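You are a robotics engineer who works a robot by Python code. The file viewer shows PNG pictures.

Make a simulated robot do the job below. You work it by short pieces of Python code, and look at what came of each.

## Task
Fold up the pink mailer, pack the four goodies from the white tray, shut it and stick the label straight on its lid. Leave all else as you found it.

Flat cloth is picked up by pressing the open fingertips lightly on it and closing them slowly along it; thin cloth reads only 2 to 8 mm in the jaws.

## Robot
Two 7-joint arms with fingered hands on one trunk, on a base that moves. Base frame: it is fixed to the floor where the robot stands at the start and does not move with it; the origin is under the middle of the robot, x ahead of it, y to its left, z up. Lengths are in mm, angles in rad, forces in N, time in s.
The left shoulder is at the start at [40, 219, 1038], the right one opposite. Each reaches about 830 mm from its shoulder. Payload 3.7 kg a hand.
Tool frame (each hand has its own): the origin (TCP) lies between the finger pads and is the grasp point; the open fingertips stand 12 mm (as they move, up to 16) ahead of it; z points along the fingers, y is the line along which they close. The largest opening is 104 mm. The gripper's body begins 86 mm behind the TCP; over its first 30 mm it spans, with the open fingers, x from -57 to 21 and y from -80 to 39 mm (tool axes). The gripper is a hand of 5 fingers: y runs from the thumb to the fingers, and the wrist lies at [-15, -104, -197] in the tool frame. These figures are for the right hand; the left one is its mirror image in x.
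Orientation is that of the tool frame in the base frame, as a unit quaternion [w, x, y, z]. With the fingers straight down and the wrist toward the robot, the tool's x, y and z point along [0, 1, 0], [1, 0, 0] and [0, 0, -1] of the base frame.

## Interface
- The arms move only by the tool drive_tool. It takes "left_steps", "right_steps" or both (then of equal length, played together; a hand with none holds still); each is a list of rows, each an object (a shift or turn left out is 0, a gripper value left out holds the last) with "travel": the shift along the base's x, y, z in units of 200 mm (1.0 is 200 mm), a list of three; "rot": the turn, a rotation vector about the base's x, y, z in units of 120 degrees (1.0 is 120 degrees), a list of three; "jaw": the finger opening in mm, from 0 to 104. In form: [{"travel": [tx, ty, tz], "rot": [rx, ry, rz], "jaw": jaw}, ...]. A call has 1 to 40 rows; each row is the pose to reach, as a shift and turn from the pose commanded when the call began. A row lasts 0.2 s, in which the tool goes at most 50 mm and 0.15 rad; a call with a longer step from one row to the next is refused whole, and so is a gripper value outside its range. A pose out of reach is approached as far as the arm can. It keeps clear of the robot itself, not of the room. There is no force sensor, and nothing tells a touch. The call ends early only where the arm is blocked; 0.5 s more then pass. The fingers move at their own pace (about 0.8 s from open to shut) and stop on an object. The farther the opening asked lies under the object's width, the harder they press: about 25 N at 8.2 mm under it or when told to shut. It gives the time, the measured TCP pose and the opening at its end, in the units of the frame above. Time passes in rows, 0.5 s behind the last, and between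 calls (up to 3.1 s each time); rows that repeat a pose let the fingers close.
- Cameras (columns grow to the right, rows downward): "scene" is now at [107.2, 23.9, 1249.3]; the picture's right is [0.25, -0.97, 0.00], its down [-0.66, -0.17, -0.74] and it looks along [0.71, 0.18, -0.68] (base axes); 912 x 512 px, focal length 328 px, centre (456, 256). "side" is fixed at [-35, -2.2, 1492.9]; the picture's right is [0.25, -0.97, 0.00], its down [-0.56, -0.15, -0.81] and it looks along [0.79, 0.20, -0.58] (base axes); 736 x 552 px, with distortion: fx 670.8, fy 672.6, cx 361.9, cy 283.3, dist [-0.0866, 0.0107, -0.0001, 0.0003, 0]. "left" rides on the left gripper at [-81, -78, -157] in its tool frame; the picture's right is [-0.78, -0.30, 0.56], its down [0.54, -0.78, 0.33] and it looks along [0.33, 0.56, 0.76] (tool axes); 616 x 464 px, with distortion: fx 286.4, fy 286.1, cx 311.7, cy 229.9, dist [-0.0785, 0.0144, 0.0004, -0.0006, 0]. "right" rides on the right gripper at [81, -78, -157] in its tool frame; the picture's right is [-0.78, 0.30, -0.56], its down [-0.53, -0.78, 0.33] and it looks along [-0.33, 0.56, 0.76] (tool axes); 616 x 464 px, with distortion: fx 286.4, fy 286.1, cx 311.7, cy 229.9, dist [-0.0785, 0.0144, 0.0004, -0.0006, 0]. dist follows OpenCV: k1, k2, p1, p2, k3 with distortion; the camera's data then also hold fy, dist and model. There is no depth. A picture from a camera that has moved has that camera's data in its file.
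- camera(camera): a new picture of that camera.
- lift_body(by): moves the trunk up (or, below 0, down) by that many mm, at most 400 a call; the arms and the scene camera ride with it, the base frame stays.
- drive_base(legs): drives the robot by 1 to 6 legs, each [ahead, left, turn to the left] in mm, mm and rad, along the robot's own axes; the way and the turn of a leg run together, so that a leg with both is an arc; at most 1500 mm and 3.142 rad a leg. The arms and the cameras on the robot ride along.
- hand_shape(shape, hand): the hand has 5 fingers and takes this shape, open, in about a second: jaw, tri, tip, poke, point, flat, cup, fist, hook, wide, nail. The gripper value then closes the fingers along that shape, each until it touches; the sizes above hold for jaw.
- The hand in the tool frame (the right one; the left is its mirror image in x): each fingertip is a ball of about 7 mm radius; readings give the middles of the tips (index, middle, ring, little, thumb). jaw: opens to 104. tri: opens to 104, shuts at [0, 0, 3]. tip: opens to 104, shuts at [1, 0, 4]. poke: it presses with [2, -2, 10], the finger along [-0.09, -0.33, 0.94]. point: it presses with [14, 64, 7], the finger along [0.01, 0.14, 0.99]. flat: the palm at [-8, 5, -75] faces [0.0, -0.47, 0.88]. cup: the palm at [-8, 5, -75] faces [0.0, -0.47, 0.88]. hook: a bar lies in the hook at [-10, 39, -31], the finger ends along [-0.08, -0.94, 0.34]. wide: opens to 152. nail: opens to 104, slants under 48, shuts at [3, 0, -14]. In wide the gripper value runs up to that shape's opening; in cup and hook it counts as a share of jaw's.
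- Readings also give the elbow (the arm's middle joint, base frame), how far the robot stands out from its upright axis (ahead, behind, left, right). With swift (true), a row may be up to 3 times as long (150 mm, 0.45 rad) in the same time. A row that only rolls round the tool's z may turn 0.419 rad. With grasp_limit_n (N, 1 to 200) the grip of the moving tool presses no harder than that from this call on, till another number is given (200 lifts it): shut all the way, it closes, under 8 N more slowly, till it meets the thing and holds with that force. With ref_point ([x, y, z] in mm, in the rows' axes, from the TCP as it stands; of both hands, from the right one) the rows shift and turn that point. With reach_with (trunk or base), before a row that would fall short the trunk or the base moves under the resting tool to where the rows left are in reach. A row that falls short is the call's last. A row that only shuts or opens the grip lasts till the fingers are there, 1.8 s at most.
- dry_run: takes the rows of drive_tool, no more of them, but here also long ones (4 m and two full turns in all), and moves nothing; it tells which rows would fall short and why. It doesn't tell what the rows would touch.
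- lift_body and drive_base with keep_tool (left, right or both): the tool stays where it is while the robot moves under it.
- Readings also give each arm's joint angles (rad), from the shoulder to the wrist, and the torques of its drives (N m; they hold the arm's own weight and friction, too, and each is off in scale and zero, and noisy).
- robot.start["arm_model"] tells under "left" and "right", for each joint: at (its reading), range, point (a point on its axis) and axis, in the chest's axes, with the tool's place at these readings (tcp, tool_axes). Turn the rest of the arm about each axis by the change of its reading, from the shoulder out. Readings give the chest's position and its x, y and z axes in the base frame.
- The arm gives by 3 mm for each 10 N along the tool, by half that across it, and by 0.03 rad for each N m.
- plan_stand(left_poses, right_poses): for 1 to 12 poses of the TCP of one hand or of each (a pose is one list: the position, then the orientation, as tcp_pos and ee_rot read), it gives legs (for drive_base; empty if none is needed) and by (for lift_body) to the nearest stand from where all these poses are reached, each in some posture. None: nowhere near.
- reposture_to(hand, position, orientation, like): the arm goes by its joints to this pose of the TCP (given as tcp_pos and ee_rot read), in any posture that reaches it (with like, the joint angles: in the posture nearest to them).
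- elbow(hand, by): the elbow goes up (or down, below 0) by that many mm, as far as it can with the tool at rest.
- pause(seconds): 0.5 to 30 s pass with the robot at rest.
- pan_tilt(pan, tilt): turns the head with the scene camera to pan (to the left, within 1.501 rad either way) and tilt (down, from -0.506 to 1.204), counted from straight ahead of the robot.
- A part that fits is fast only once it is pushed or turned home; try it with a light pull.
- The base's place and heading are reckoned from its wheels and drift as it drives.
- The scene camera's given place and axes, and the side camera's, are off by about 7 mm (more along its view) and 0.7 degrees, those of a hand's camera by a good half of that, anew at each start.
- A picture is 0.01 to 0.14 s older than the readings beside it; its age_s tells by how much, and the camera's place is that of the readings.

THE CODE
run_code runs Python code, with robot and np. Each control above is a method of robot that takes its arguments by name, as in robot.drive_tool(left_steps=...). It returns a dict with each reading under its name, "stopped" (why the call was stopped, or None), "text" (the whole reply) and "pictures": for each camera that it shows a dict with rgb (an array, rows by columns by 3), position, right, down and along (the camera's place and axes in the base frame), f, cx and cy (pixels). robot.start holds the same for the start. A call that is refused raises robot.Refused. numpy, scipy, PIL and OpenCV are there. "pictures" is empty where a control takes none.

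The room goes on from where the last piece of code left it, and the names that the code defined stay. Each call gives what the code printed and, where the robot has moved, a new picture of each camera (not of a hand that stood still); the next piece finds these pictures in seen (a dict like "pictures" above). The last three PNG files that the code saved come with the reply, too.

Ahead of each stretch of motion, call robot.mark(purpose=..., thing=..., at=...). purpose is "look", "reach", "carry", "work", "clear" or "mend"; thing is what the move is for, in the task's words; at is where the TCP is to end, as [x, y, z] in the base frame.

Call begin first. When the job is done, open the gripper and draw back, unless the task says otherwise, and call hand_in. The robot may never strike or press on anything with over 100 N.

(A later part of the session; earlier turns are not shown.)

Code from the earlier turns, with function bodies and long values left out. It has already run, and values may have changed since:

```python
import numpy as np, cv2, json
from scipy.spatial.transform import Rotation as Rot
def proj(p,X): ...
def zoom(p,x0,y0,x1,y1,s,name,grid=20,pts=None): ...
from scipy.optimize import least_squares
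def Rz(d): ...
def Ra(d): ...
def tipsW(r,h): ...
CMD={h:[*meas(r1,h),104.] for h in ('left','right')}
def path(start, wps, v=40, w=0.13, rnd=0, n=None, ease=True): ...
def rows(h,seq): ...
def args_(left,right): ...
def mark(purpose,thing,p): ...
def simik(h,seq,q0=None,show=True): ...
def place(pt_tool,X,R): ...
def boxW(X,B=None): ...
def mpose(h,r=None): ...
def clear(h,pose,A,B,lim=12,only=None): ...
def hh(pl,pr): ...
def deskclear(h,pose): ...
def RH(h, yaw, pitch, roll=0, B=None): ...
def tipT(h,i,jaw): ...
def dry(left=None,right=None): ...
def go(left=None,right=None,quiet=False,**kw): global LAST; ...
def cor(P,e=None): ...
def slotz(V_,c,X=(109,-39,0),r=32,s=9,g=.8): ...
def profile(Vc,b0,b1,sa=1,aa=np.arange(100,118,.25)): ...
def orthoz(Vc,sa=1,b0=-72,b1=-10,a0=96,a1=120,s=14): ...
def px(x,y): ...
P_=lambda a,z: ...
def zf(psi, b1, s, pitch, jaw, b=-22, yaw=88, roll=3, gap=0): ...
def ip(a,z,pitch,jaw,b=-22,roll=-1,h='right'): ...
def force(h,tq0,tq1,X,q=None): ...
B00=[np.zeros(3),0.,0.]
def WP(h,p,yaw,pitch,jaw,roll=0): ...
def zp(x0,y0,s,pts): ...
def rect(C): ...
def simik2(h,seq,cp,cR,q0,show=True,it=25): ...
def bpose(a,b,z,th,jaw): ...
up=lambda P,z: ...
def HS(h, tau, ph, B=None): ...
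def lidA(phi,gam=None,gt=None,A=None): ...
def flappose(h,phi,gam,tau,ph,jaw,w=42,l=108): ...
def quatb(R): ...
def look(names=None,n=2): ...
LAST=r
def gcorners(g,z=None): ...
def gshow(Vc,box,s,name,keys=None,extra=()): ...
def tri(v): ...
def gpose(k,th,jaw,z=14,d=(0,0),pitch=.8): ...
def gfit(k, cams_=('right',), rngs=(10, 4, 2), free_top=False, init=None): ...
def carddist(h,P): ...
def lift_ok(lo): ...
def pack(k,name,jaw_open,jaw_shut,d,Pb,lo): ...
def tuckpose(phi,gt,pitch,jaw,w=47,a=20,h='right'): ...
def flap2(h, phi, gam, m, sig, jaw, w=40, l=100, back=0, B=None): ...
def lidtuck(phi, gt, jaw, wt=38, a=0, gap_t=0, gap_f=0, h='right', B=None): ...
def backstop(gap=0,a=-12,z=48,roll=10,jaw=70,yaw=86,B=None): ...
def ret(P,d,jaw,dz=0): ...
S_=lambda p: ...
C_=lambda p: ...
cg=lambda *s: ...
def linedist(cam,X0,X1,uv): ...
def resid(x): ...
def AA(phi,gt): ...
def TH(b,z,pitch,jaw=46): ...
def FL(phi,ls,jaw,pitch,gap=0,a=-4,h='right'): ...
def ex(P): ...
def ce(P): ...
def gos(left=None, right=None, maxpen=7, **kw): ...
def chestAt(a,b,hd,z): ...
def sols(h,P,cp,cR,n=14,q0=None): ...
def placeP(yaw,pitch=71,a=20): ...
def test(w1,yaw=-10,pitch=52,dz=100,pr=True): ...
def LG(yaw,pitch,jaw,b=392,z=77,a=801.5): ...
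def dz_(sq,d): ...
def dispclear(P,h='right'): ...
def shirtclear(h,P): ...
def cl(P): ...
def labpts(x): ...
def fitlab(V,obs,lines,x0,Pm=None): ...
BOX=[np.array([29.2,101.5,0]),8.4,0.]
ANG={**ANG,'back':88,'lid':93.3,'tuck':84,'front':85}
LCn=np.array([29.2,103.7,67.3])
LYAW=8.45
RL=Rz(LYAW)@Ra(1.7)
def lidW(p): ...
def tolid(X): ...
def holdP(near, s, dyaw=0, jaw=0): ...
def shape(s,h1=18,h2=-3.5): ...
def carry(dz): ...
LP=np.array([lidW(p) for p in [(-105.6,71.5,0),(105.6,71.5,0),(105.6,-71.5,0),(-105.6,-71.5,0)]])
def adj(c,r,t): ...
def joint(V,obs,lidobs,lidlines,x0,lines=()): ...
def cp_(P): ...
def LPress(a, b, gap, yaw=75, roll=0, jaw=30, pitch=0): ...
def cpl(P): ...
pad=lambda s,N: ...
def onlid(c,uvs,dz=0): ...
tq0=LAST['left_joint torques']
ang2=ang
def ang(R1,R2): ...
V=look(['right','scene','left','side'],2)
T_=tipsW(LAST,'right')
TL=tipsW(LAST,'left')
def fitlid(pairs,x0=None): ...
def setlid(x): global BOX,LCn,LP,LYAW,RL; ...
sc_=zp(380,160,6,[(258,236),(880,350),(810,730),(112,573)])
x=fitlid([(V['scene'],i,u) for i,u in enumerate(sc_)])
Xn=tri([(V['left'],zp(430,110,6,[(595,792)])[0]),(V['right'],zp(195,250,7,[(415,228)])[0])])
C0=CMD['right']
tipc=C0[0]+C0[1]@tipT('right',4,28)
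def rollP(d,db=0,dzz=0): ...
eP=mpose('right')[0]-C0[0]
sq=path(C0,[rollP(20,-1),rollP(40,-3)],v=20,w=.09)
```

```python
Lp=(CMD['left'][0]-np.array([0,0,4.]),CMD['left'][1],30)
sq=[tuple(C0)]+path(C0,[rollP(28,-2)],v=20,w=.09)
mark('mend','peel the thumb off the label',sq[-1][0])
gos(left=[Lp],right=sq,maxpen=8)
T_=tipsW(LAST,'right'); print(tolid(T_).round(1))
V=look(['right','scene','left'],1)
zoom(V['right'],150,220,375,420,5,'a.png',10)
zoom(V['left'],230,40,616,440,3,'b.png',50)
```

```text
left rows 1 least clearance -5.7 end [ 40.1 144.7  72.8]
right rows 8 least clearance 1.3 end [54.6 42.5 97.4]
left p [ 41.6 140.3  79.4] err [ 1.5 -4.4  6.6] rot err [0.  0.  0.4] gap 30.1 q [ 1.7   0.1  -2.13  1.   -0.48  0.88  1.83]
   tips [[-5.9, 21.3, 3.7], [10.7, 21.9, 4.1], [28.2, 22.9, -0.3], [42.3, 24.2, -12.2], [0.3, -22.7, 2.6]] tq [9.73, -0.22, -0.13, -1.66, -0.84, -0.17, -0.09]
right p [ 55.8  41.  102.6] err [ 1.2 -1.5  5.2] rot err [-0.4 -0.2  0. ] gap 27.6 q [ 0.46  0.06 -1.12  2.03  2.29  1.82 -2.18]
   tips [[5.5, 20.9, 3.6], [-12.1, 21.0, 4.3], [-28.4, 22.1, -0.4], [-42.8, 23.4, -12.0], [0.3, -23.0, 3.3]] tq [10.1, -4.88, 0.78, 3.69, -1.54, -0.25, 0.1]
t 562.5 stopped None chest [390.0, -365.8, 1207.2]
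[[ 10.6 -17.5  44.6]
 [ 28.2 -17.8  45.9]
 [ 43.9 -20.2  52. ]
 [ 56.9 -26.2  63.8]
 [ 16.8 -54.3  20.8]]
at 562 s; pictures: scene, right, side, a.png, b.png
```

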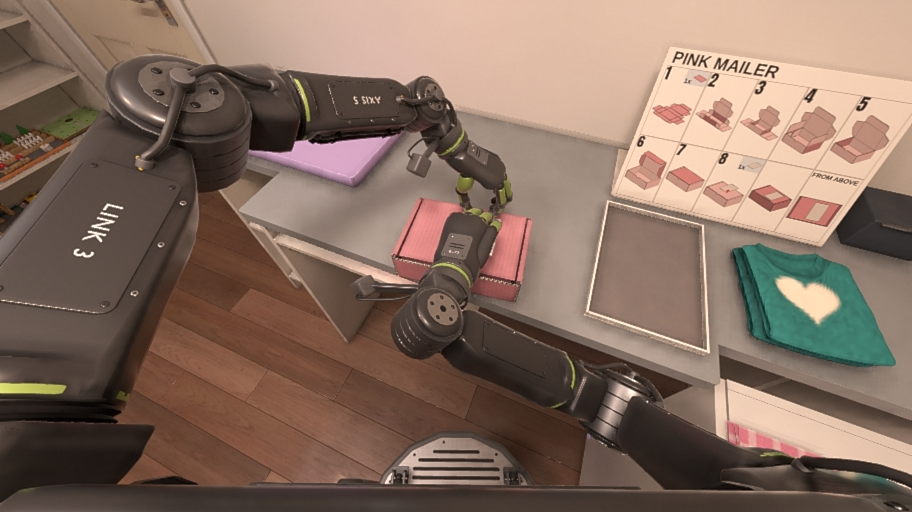

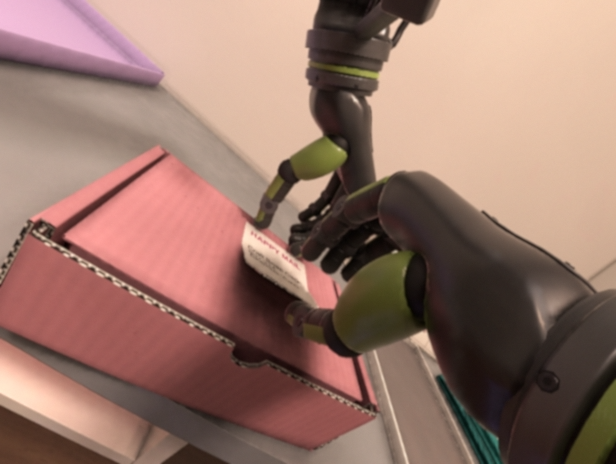

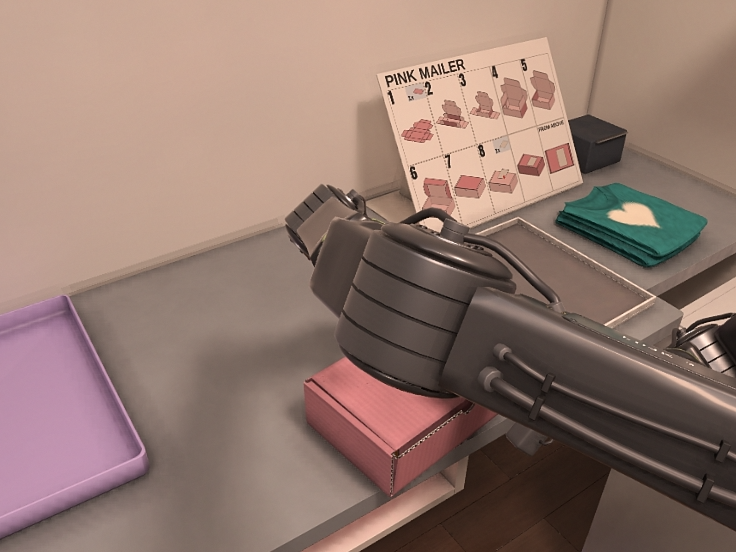

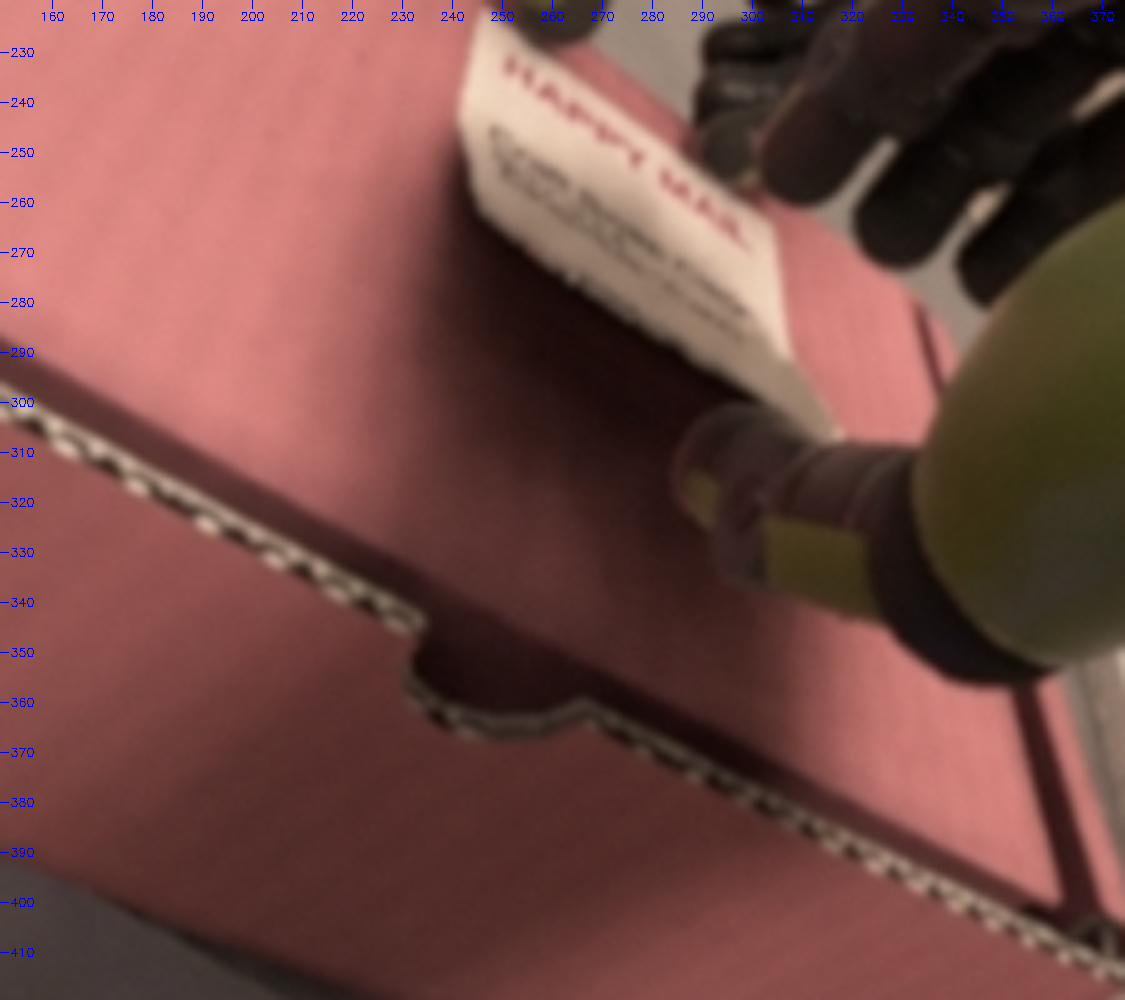

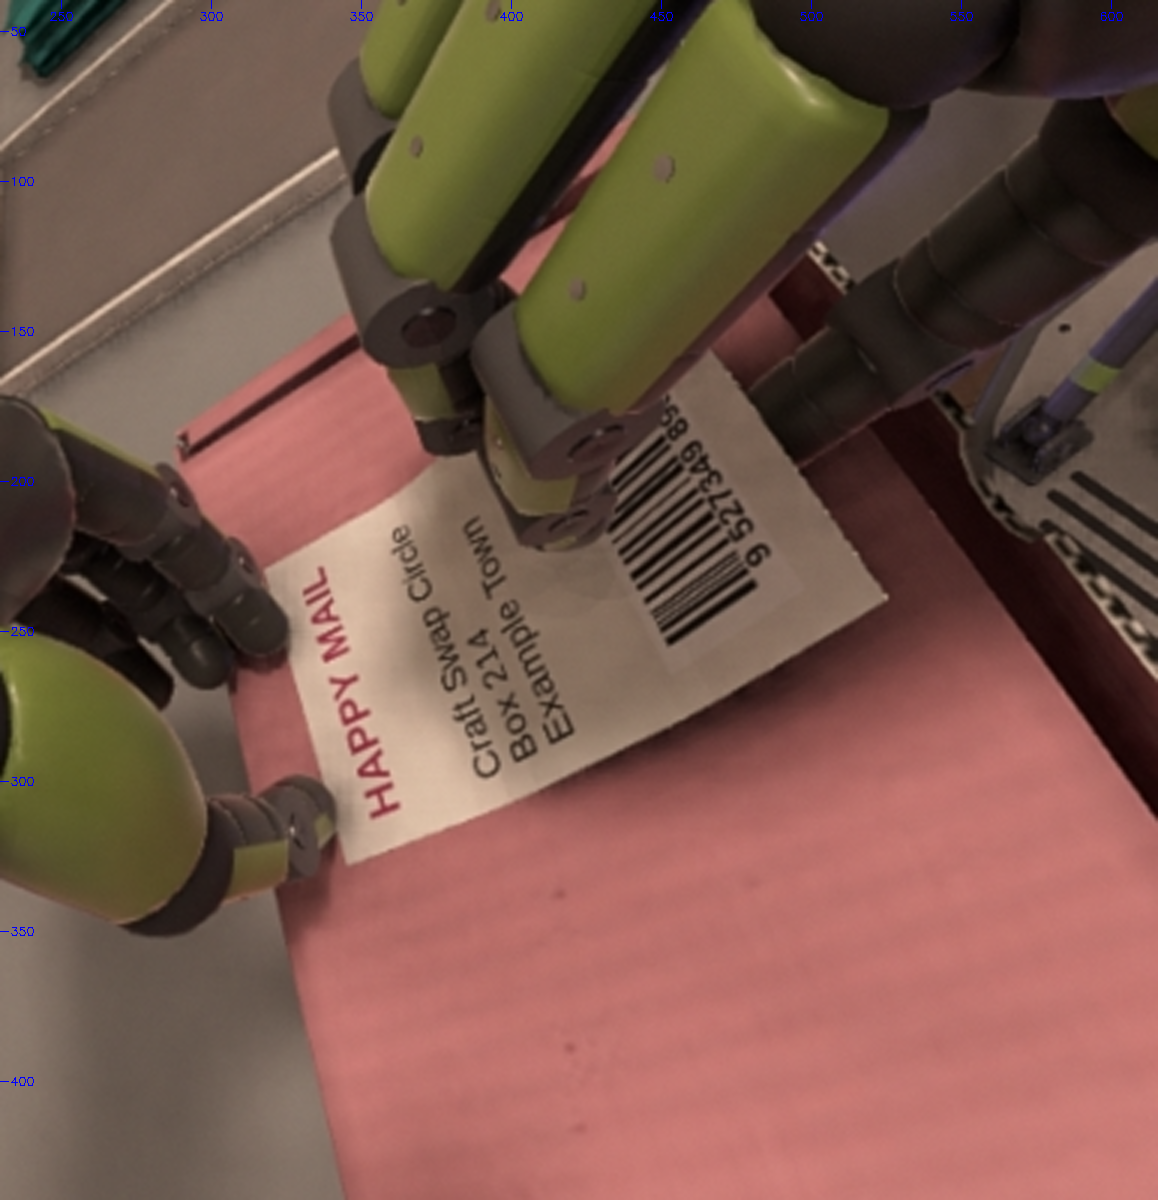

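```python
sq=path(CMD['right'],[rollP(34,-16,0)],v=6,w=.05)
dry(right=sq)
mark('mend','peel the thumb off the label',sq[-1][0])
gos(right=sq)
T_=tipsW(LAST,'right'); print(tolid(T_).round(1))
V=look(['right','scene','left'],1)
zoom(V['right'],150,200,375,400,5,'a.png',10)
zoom(V['left'],230,40,616,440,3,'b.png',50)
```

```text
4 rows: every row is in reach
right rows 4 least clearance 10.5 end [56.4 30.1 95.3]
left p [ 44.6 142.1  78.9] err [ 4.4 -2.6  6.1] rot err [ 0.1 -0.6  0.4] gap 28.4 q [ 1.7   0.1  -2.13  1.   -0.47  0.88  1.83]
   tips [[-5.6, 19.9, 2.8], [10.7, 18.5, 2.9], [28.2, 22.9, -0.3], [42.3, 24.2, -12.2], [-1.2, -13.6, 1.0]] tq [10.3, 1.42, -0.62, -1.99, -1.31, 0.21, -0.28]
right p [ 59.3  30.2 101.2] err [2.9 0.1 5.9] rot err [-0.  -0.3  0.2] gap 27.6 q [ 0.41  0.   -1.05  2.06  2.31  1.84 -2.28]
   tips [[5.5, 20.9, 3.6], [-12.1, 21.0, 4.3], [-28.4, 22.1, -0.4], [-42.8, 23.4, -12.0], [0.3, -23.0, 3.3]] tq [10.24, -6.0, 0.47, 3.78, -1.35, -0.26, 0.03]
t 564.5 stopped None chest [392.0, -367.1, 1208.8]
[[ 12.5 -28.1  41.6]
 [ 30.1 -28.2  42.9]
 [ 45.8 -29.9  49.3]
 [ 58.8 -34.7  61.6]
 [ 18.8 -67.   21.5]]
at 565 s; pictures: scene, right, side, a.png, b.png
```

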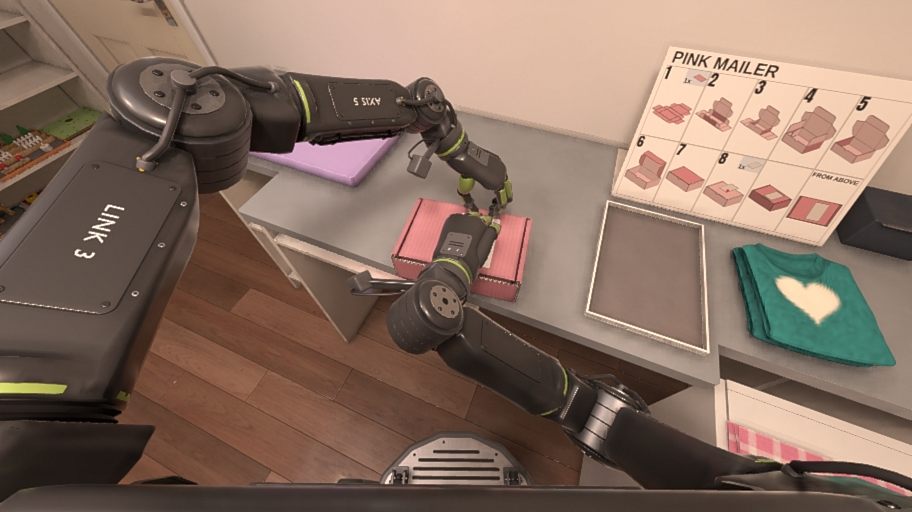

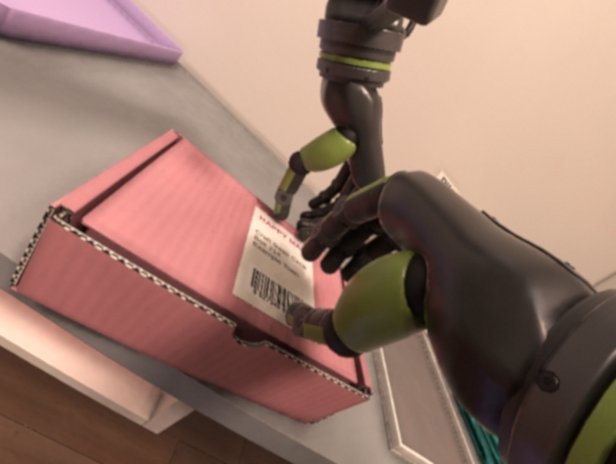

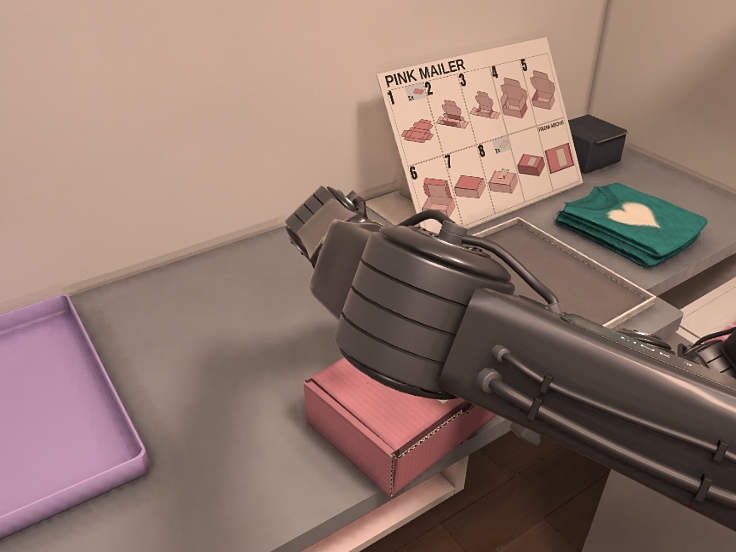

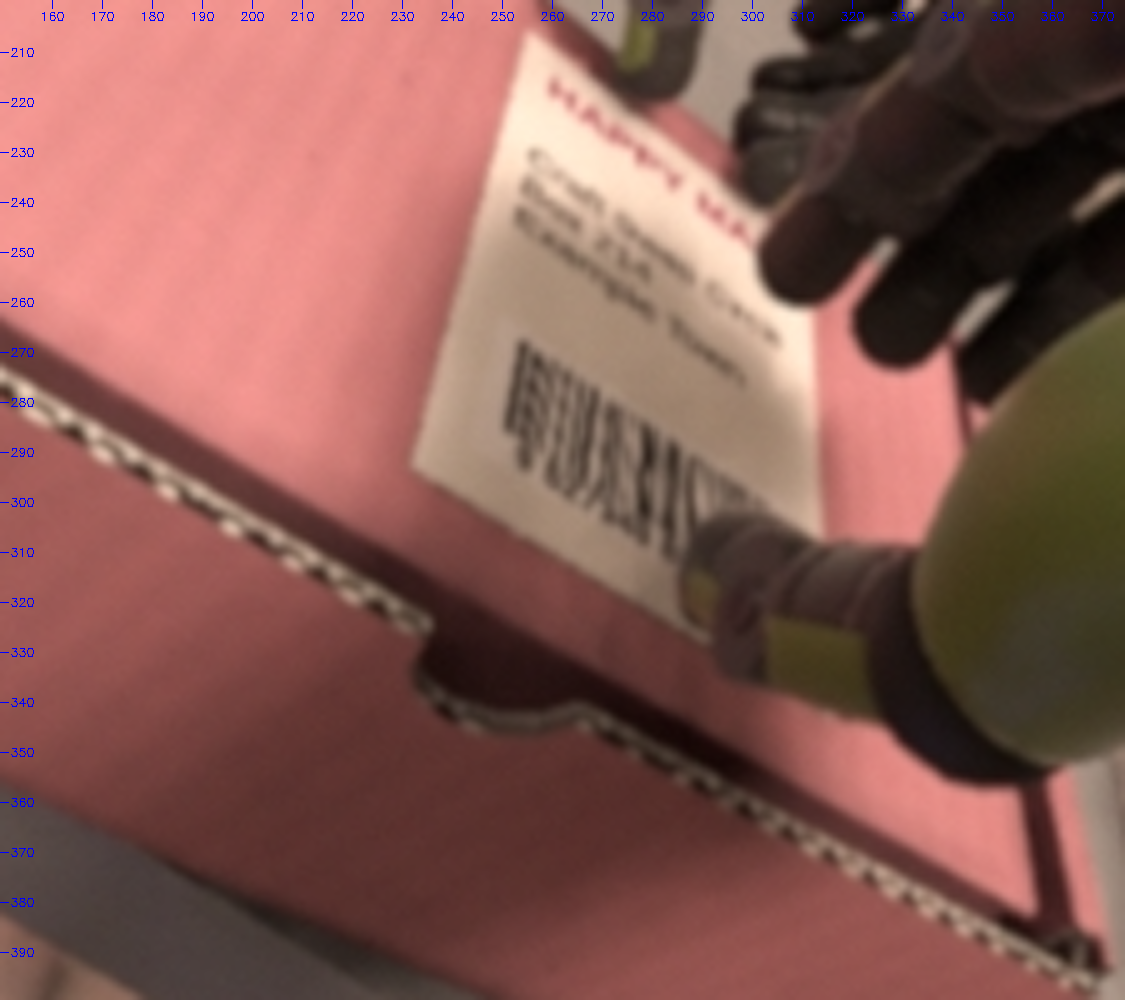

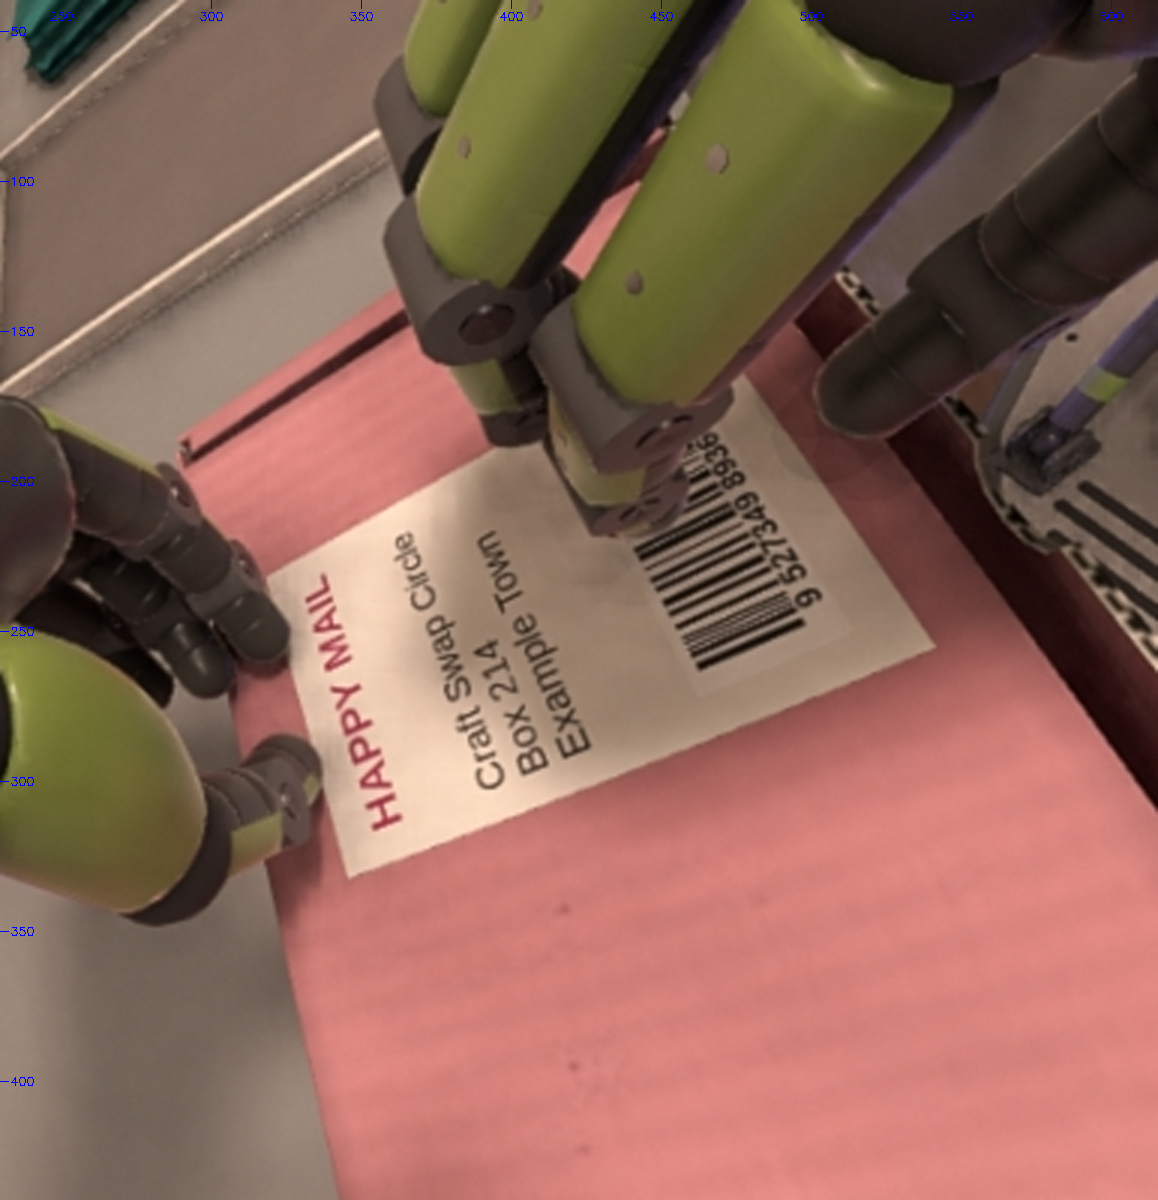

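```python
eP=np.array([2.,-.5,5.7]); eLf=np.array([1.,-5.,-1.5])
Rp=RH('right',0,26,0,BOX)
def FT(a,b,z,jaw=28): return (place(np.array([-2.5,jaw/2+7,4.]),boxW((a,b,z),BOX).ravel(),Rp),Rp,jaw)
def cq(P): return (P[0]-eP,P[1],P[2])
for s in [(0,-100,100),(0,-100,46),(0,-89,46)]: print(s,clear('right',FT(*s),ANG,BOX,25),deskclear('right',FT(*s)))
print(deskclear('right',FT(0,-34,46)))
srA=path(CMD['right'],[cq(FT(8,-70,106)),cq(FT(0,-103,92)),cq(FT(0,-101,46))],v=20,w=.08,rnd=1)
srB=path(srA[-1],[cq(FT(0,-34,46))],v=12)
print([min([v[0] for v in clear('right',(P[0]+eP,P[1],P[2]),ANG,BOX,99).values()]) for P in srA])
Lh=cpl(LPress(19,56,28,85,2)); slA=path(CMD['left'],[Lh],v=12)
print(Lh[0]-CMD['left'][0],'hh',round(hh(Lh,srB[-1])))
o=simik('right',srA+srB); print([tuple(x[4][3].round(0).tolist()) for x in o[::3]]); dry(left=slA,right=srA+srB)
```

```text
(0, -100, 100) {} (97.5, (-11, 21, 4))
(0, -100, 46) {'front': (0.3, (-11, 39, -11)), 'lid': (13.2, (-11, 37, -5)), 'tuck': (12.9, (-11, 37, -5))} (46.2, (-11, 21, 4))
(0, -89, 46) {'front': (-7.9, (-11, 37, -5)), 'lid': (2.2, (-11, 37, -5)), 'tuck': (2.0, (-11, 37, -5))} (42.4, (-11, 21, 4))
(23.0, (0, -21, 3))
[13.3, 14.4, 24.8, 24.1, 19.6, 12.6, 2.3, 1.3]
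[ 4.08802117 -5.04483224 37.11339079] hh 72
right max err 0.0 0.000 min margin 0.23 at row 4 [ 0.04 -0.17 -1.02  2.1   2.06  1.64 -2.33] end [ 0.11 -0.11 -0.87  1.94  2.21  1.47 -2.24]
[(322.0, -174.0, 48.0), (317.0, -247.0, 38.0), (339.0, -278.0, 34.0), (339.0, -272.0, 34.0), (332.0, -247.0, 35.0)]
15 rows: every row is in reach
at 565 s; pictures: scene, side
```

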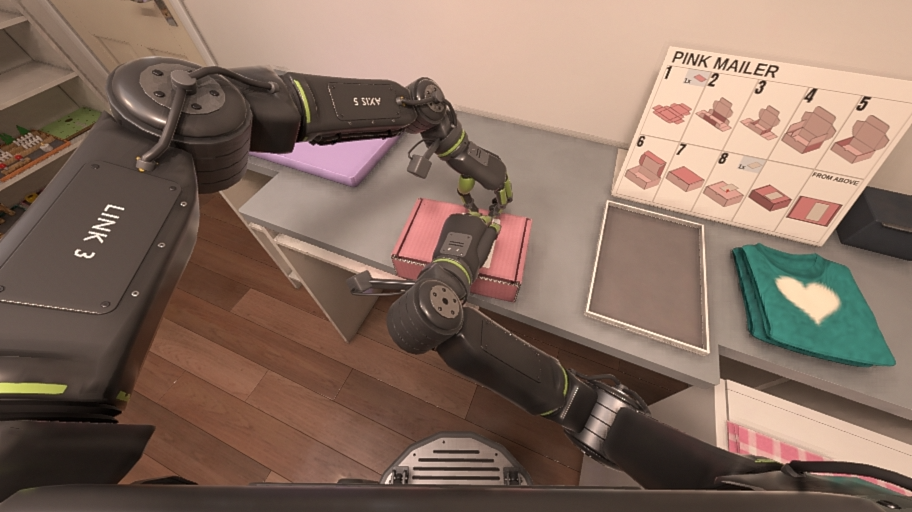

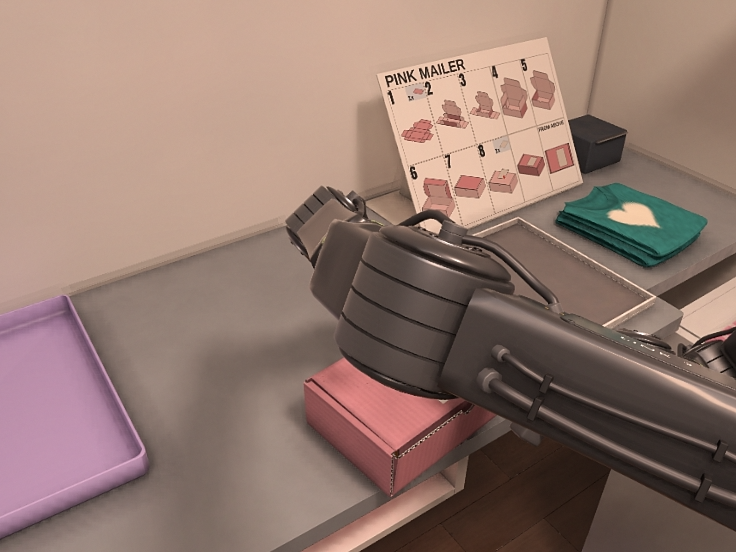

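```python
Rp=RH('right',0,45,0,BOX)
for s in [(0,-100,44),(0,-88,44)]: print(s,clear('right',FT(*s,20),ANG,BOX,25),deskclear('right',FT(*s,20)))
print(deskclear('right',FT(0,-36,44,20)))
srA=path(CMD['right'],[cq(FT(8,-72,110,24)),cq(FT(0,-104,95,20)),cq(FT(0,-99,44,20))],v=20,w=.08,rnd=1)
srB=path(srA[-1],[cq(FT(0,-36,44,20))],v=12)
cA=[min([v[0] for v in clear('right',(P[0]+eP,P[1],P[2]),ANG,BOX,99).values()]) for P in srA]; print(cA)
print('hh',round(hh(Lh,srB[-1])),'desk',min(deskclear('right',(P[0]+eP,P[1],P[2]))[0] for P in srA+srB))
o=simik('right',srA+srB); print([tuple(x[4][3].round(0).tolist()) for x in o[::3]]); dry(left=slA,right=srA+srB)
```

```text
(0, -100, 44) {'front': (5.7, (-11, 33, -5)), 'lid': (18.3, (-11, 33, -5)), 'tuck': (18.0, (-11, 33, -5))} (44.4, (-11, 17, 4))
(0, -88, 44) {'front': (-6.3, (-11, 33, -5)), 'lid': (6.3, (-11, 33, -5)), 'tuck': (6.1, (-11, 33, -5))} (36.4, (0, -17, 3))
(15.2, (0, -17, 3))
[13.6, 9.7, 10.6, 16.6, 26.9, 20.7, 13.3, 5.9, 4.7]
hh 87 desk 15.2
right max err 0.0 0.000 min margin 0.28 at row 0 [ 0.31 -0.04 -1.02  2.04  2.2   1.73 -2.29] end [ 0.02 -0.04 -0.95  1.81  1.81  1.26 -1.93]
[(328.0, -171.0, 47.0), (355.0, -234.0, 31.0), (369.0, -276.0, 30.0), (374.0, -284.0, 30.0), (366.0, -269.0, 30.0), (361.0, -251.0, 30.0)]
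16 rows: every row is in reach
at 565 s; pictures: scene, side
```

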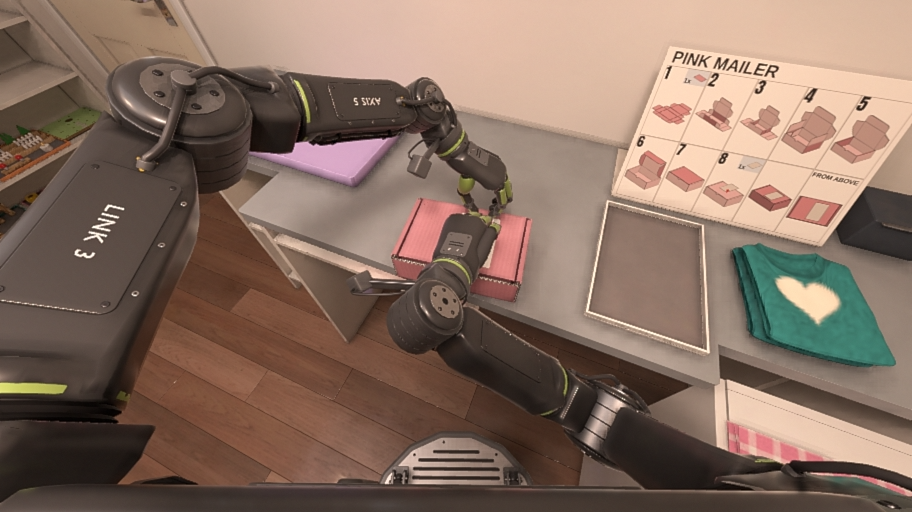

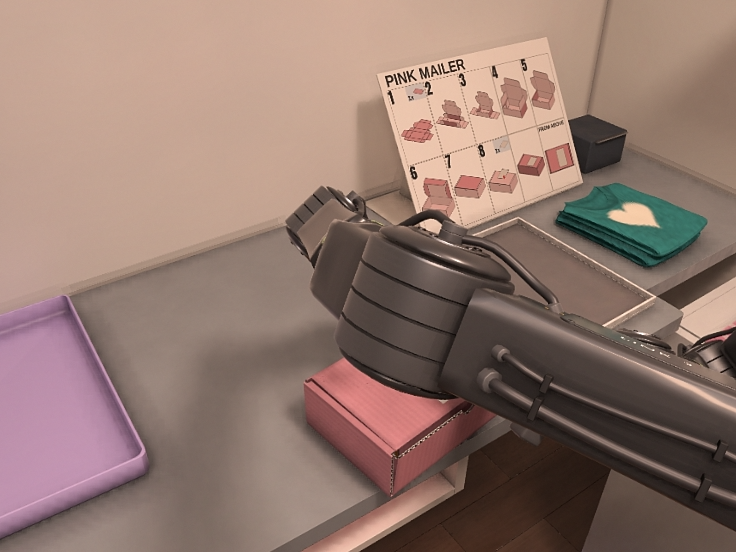

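```python
srA=path(CMD['right'],[cq(FT(8,-72,110,24)),cq(FT(0,-105,95,20)),cq(FT(0,-100,40,20))],v=20,w=.08,rnd=1)
srB=path(srA[-1],[cq(FT(0,-41,40,20))],v=11)
assert min(deskclear('right',(P[0]+eP,P[1],P[2]))[0] for P in srA+srB)>9
assert len(slA)<len(srA)
mark('mend','pink mailer, back from the desk edge',srB[-1][0])
go(left=slA,right=srA+srB)
V=look(['right','scene','left','side'],2); VJ=V
zoom(V['scene'],385,150,565,300,6,'c.png',10)
zoom(V['left'],230,40,616,464,3,'b.png',50)
```

```text
left p [ 46.3 134.  107.2] err [ 2.1 -5.6 -2.7] rot err [-0.2  0.2  0.1] gap 28.9 q [ 1.77  0.12 -2.13  1.07 -0.48  0.89  1.88]
   tips [[-6.2, 22.2, 4.0], [11.3, 22.2, 3.6], [28.2, 22.9, -0.3], [42.3, 24.2, -12.2], [0.3, -23.5, 2.9]] tq [16.73, 0.5, 4.84, -3.34, 0.49, -0.28, 0.08]
right p [38.5 19.  31.6] err [ 0.4 -0.2  6.5] rot err [-0.4 -0.3 -0. ] gap 19.9 q [ 0.32  0.12 -1.26  1.85  2.06  1.62 -1.81]
   tips [[6.2, 16.9, 3.4], [-11.1, 17.3, 3.4], [-27.3, 18.1, -0.1], [-42.0, 20.2, -11.8], [0.1, -17.8, 3.1]] tq [8.37, -4.22, 0.52, 4.53, -1.7, 0.0, 0.07]
t 568.4 stopped None chest [390.1, -364.7, 1207.5]
at 568 s; pictures: scene, right, left, side, c.png, b.png
```

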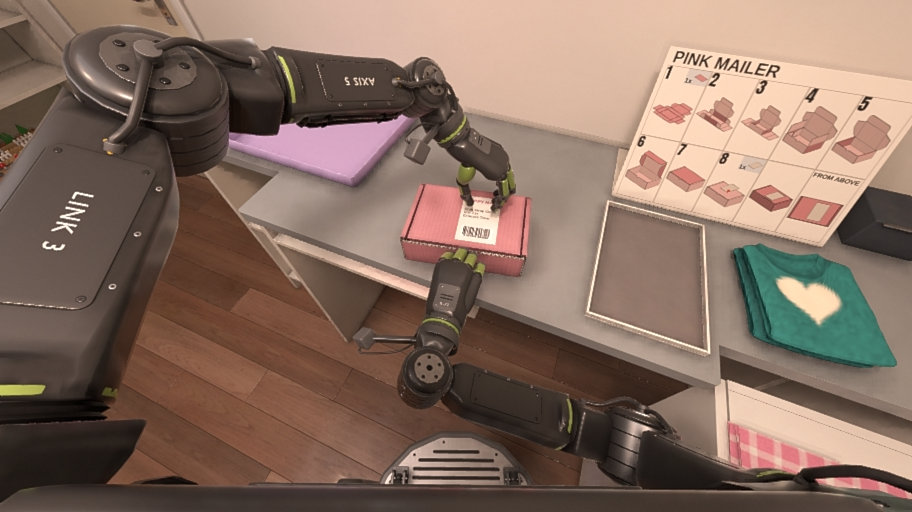

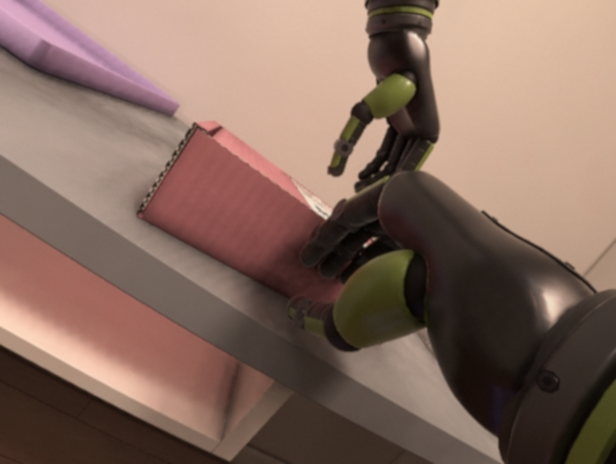

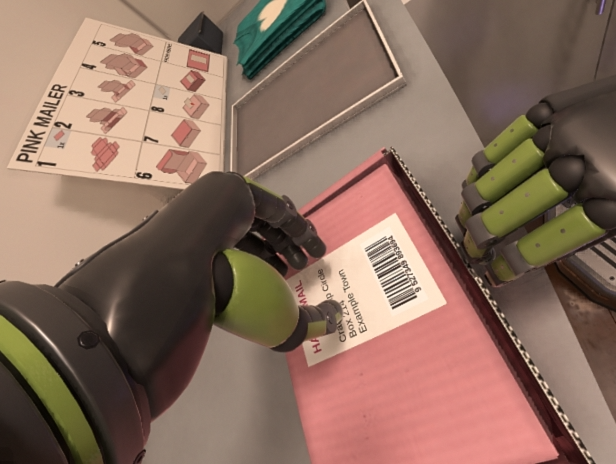

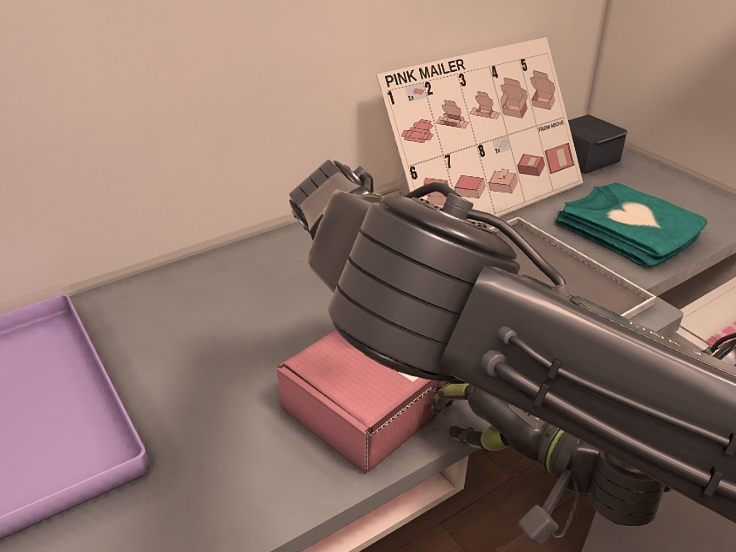

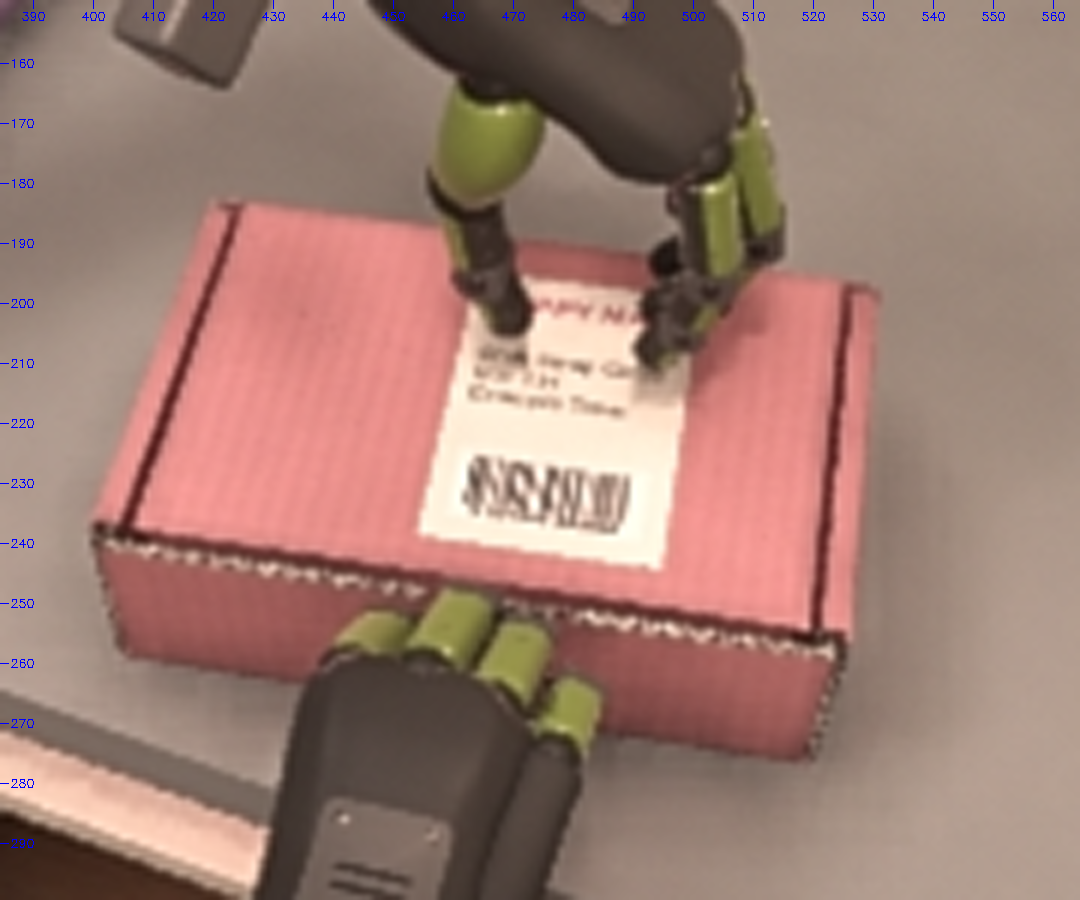

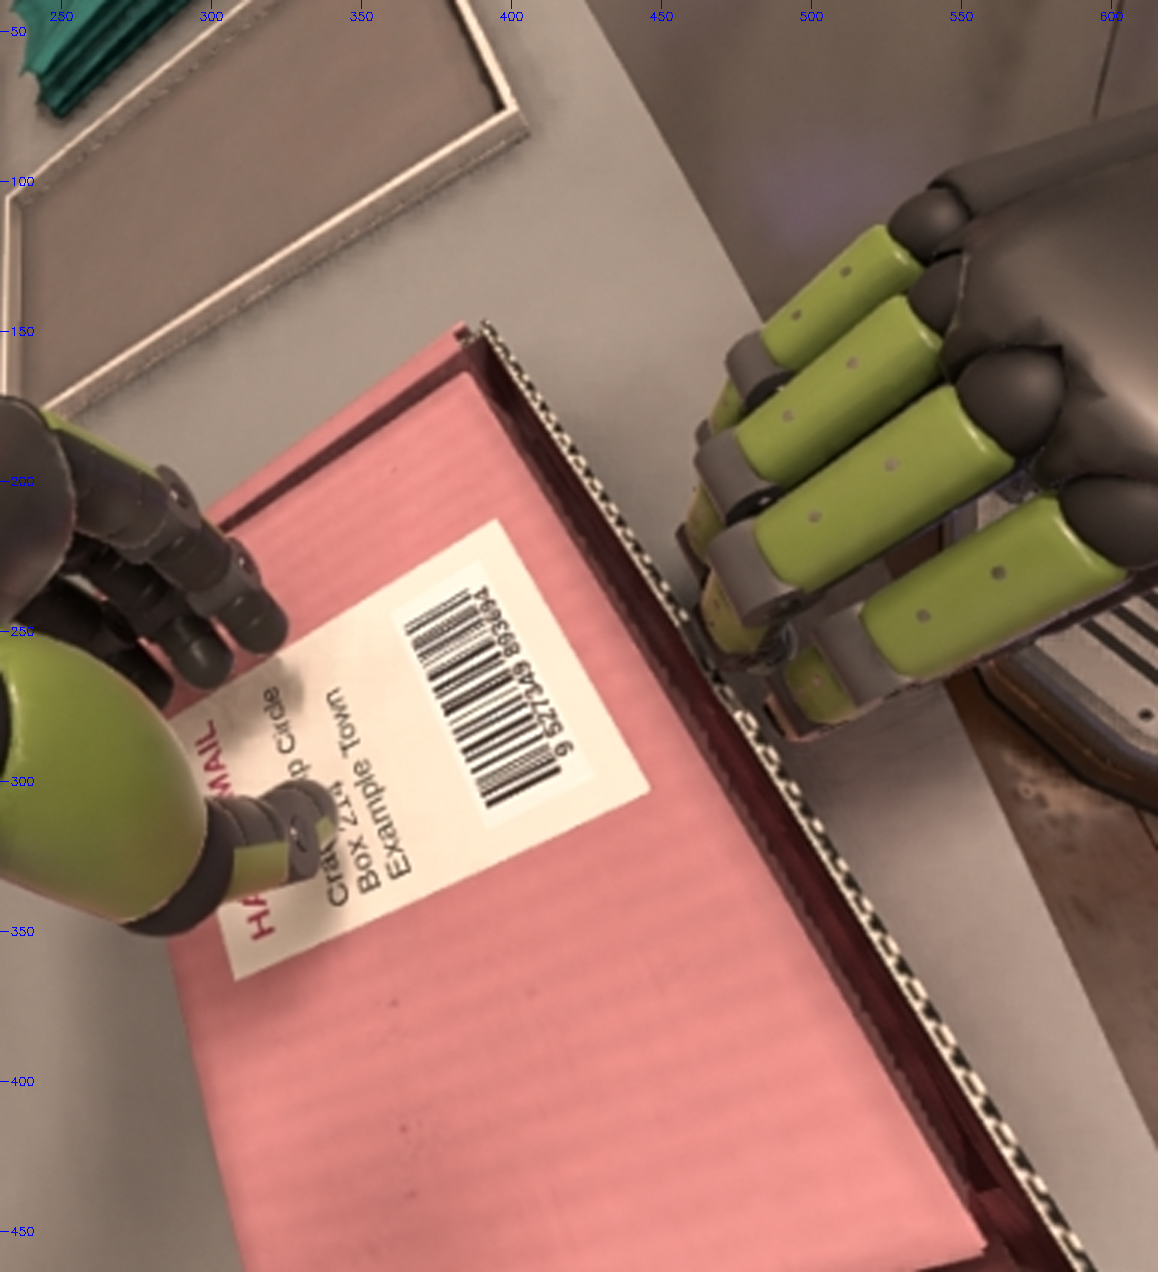

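```python
sc_=zp(385,150,6,[(242,205),(846,285),(812,632),(134,530)])
x=fitlid([(V['scene'],i,u) for i,u in enumerate(sc_)],np.array([28,125,10.])); setlid(x)
print('scene label near',onlid(V['scene'],zp(385,150,6,[(418,534),(663,570)])).round(1))
A_=onlid(V['left'],zp(230,40,3,[(236,981),(651,791),(498,518)])); B_=onlid(V['left'],zp(230,40,3,[(985,1249),(472,372)])); print(A_.round(1),B_.round(1),ang2(A_[1:]),ang2(B_),ang2(A_[[1,0]]))
print('corners',boxW(np.array([(-116,-76,0),(116,-76,0)]),BOX).round(1))
eLf=mpose('left')[0]-CMD['left'][0]+np.array([-.5,0,1.5]); print(eLf)
for b in (-2,-39):
    P=LPress(19.5,b,0,83,2); print(tolid(np.array([tipT('left',i,30) for i in (0,1,2,4)])@P[1].T+P[0]).round(0).tolist())
Rr_=CMD['right']
srC=path(Rr_,[(Rr_[0]+np.array([6,-28,14]),Rr_[1],30),(np.array([120,-20,120.]),RH('right',15,42,0,B00),50),(np.array([230,40,190.]),RH('right',20,38,0,B00),70)],v=32,w=.1,rnd=2)
print([min([v[0] for v in clear('right',(P[0]+eP,P[1],P[2]),ANG,BOX,99).values()]+[99]) for P in srC],min(deskclear('right',P)[0] for P in srC))
o=simik('right',srC); print([tuple(x[4][3].round(0).tolist()) for x in o[::2]]); dry(right=srC)
```

```text
lid [ 23.3 125.2  12.1] [ 0.1  0.7 -0.   0.4 -0.  -0.5 -0.1 -0.3]
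scene label near [[-17.6 -57.8   0. ]
 [ 59.  -57.8   0. ]]
[[-17.7  57.3   0. ]
 [-17.1 -55.8  -0. ]
 [ 58.3 -55.9   0. ]] [[-104.1  -67.8   -0. ]
 [ 102.1  -69.7   -0. ]] -0.1 -0.5 90.3
corners [[-73.7  24.4   0. ]
 [153.1  73.1   0. ]]
[ 1.62887641 -5.61018972 -1.16341882]
[[42.0, -5.0, 7.0], [40.0, 12.0, 7.0], [38.0, 28.0, 11.0], [-2.0, -4.0, 8.0]]
[[42.0, -42.0, 7.0], [40.0, -25.0, 7.0], [38.0, -9.0, 11.0], [-2.0, -41.0, 8.0]]
[10.0, 29.4, 44.1, 62.4, 78.8, 93.8, 99, 99, 99, 99] 11.7
right max err 132.7 0.357 min margin 0.02 at row 5 [ 0.01  0.26 -0.96  2.49  2.17  1.47 -2.36] end [ 0.02  0.65 -0.46  2.49  2.83  1.55 -2.38]
[(372.0, -181.0, 36.0), (403.0, -219.0, 29.0), (434.0, -226.0, 31.0), (469.0, -202.0, 41.0), (533.0, -170.0, 73.0)]
10 rows: right hand would fall short: row 6, 7, 8, 9, 10 (row 6: joint 4 at its end (1 is at the shoulder); short by 9.0 mm and 0.017 rad; the last pose is in reach with the trunk moved by -250.0 mm; with reach_with the robot looks for a place from which the rows are in reach)
at 568 s; pictures: scene, side
```

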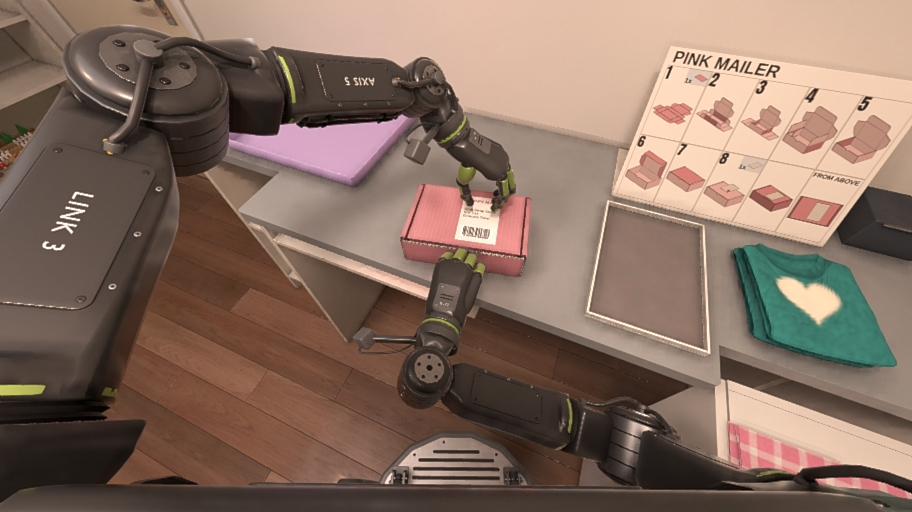

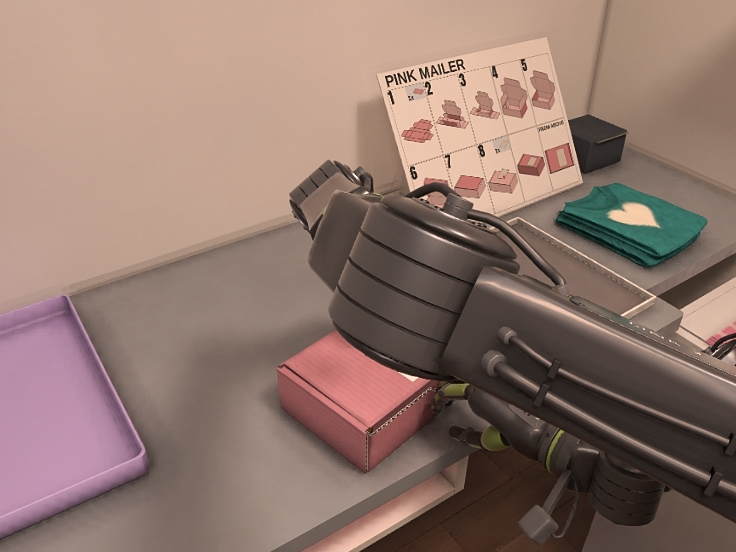

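```python
srC=path(Rr_,[(Rr_[0]+np.array([6,-28,10]),Rr_[1],30),(np.array([70,-62,70.]),RH('right',4,56,0,B00),70)],v=22,w=.08,rnd=1)
print([min([v[0] for v in clear('right',(P[0]+eP,P[1],P[2]),ANG,BOX,99).values()]+[99]) for P in srC],min(deskclear('right',P)[0] for P in srC))
o=simik('right',srC)
p1=path(CMD['left'],[(*cpl(LPress(19.5,-2,6,83,2)),14),(*cpl(LPress(19.5,-2,-6,83,2)),4)])
print([np.round(P[0],1).tolist() for P in p1]); print('hh',min(hh(a,b) for a,b in zip(pad(p1,10),pad(srC,10))))
t=robot.dry_run(**{h_+'_steps':rows(h_,s) for h_,s in args_(p1,srC)[0].items()})['text']; assert 'every row is in reach' in t,t
tq0=LAST['left_joint torques']
mark('work','press the label onto the lid',p1[-1][0])
gos(left=p1,right=srC,maxpen=6)
TL=tipsW(LAST,'left'); print(tolid(TL).round(1),force('left',tq0,LAST['left_joint torques'],TL[[0,1,4]].mean(0)))
```

```text
[5.5, 22.4, 40.2, 56.6, 75.0, 84.9] 7.4
right max err 0.0 0.000 min margin 0.40 at row 5 [-0.12 -0.   -1.17  1.91  1.43  1.45 -1.86] end [-0.12 -0.   -1.17  1.91  1.43  1.45 -1.86]
[[43.4, 137.8, 103.4], [41.7, 134.3, 90.6], [41.1, 132.9, 83.4], [41.1, 132.9, 79.6], [41.1, 132.9, 75.7], [41.1, 132.9, 73.8]]
hh 95.74002248650636
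left rows 6 least clearance -3.2 end [ 41.1 132.9  73.8]
right rows 6 least clearance 4.9 end [ 70. -62.  70.]
left p [ 41.7 128.5  78.7] err [ 0.6 -4.4  4.9] rot err [ 0.1 -0.1  0.1] gap 29.5 q [ 1.74  0.16 -2.14  1.15 -0.54  0.74  1.98]
   tips [[-6.2, 22.2, 4.0], [11.3, 22.2, 3.6], [28.2, 22.9, -0.3], [42.3, 24.2, -12.2], [0.3, -23.5, 2.9]] tq [12.51, -0.8, 1.52, -2.16, -0.47, -0.07, -0.09]
right p [ 70.2 -63.5  77.5] err [ 0.2 -1.5  7.5] rot err [-0.2 -0.  -0.2] gap 67.7 q [ 0.14  0.07 -1.39  1.93  1.62  1.74 -1.9 ]
   tips [[5.9, 41.9, 3.8], [-10.5, 41.9, 4.5], [-27.6, 42.5, 0.3], [-42.1, 42.5, -12.1], [0.4, -42.7, 3.3]] tq [4.92, -6.54, -0.25, 4.35, -1.67, 0.01, 0.04]
t 570.0 stopped None chest [390.3, -367.2, 1207.5]
[[41.5 -3.7  7.3]
 [39.4 13.7  7.9]
 [38.  30.5 11.9]
 [37.6 44.6 23.9]
 [-4.6 -2.9  8.5]] (array([-0.5, -1. , 10.5]), array([ 0.7, -0.8,  0. ,  0.3, -0.2,  0. , -0.1]))
at 570 s; pictures: scene, right, left, side
```

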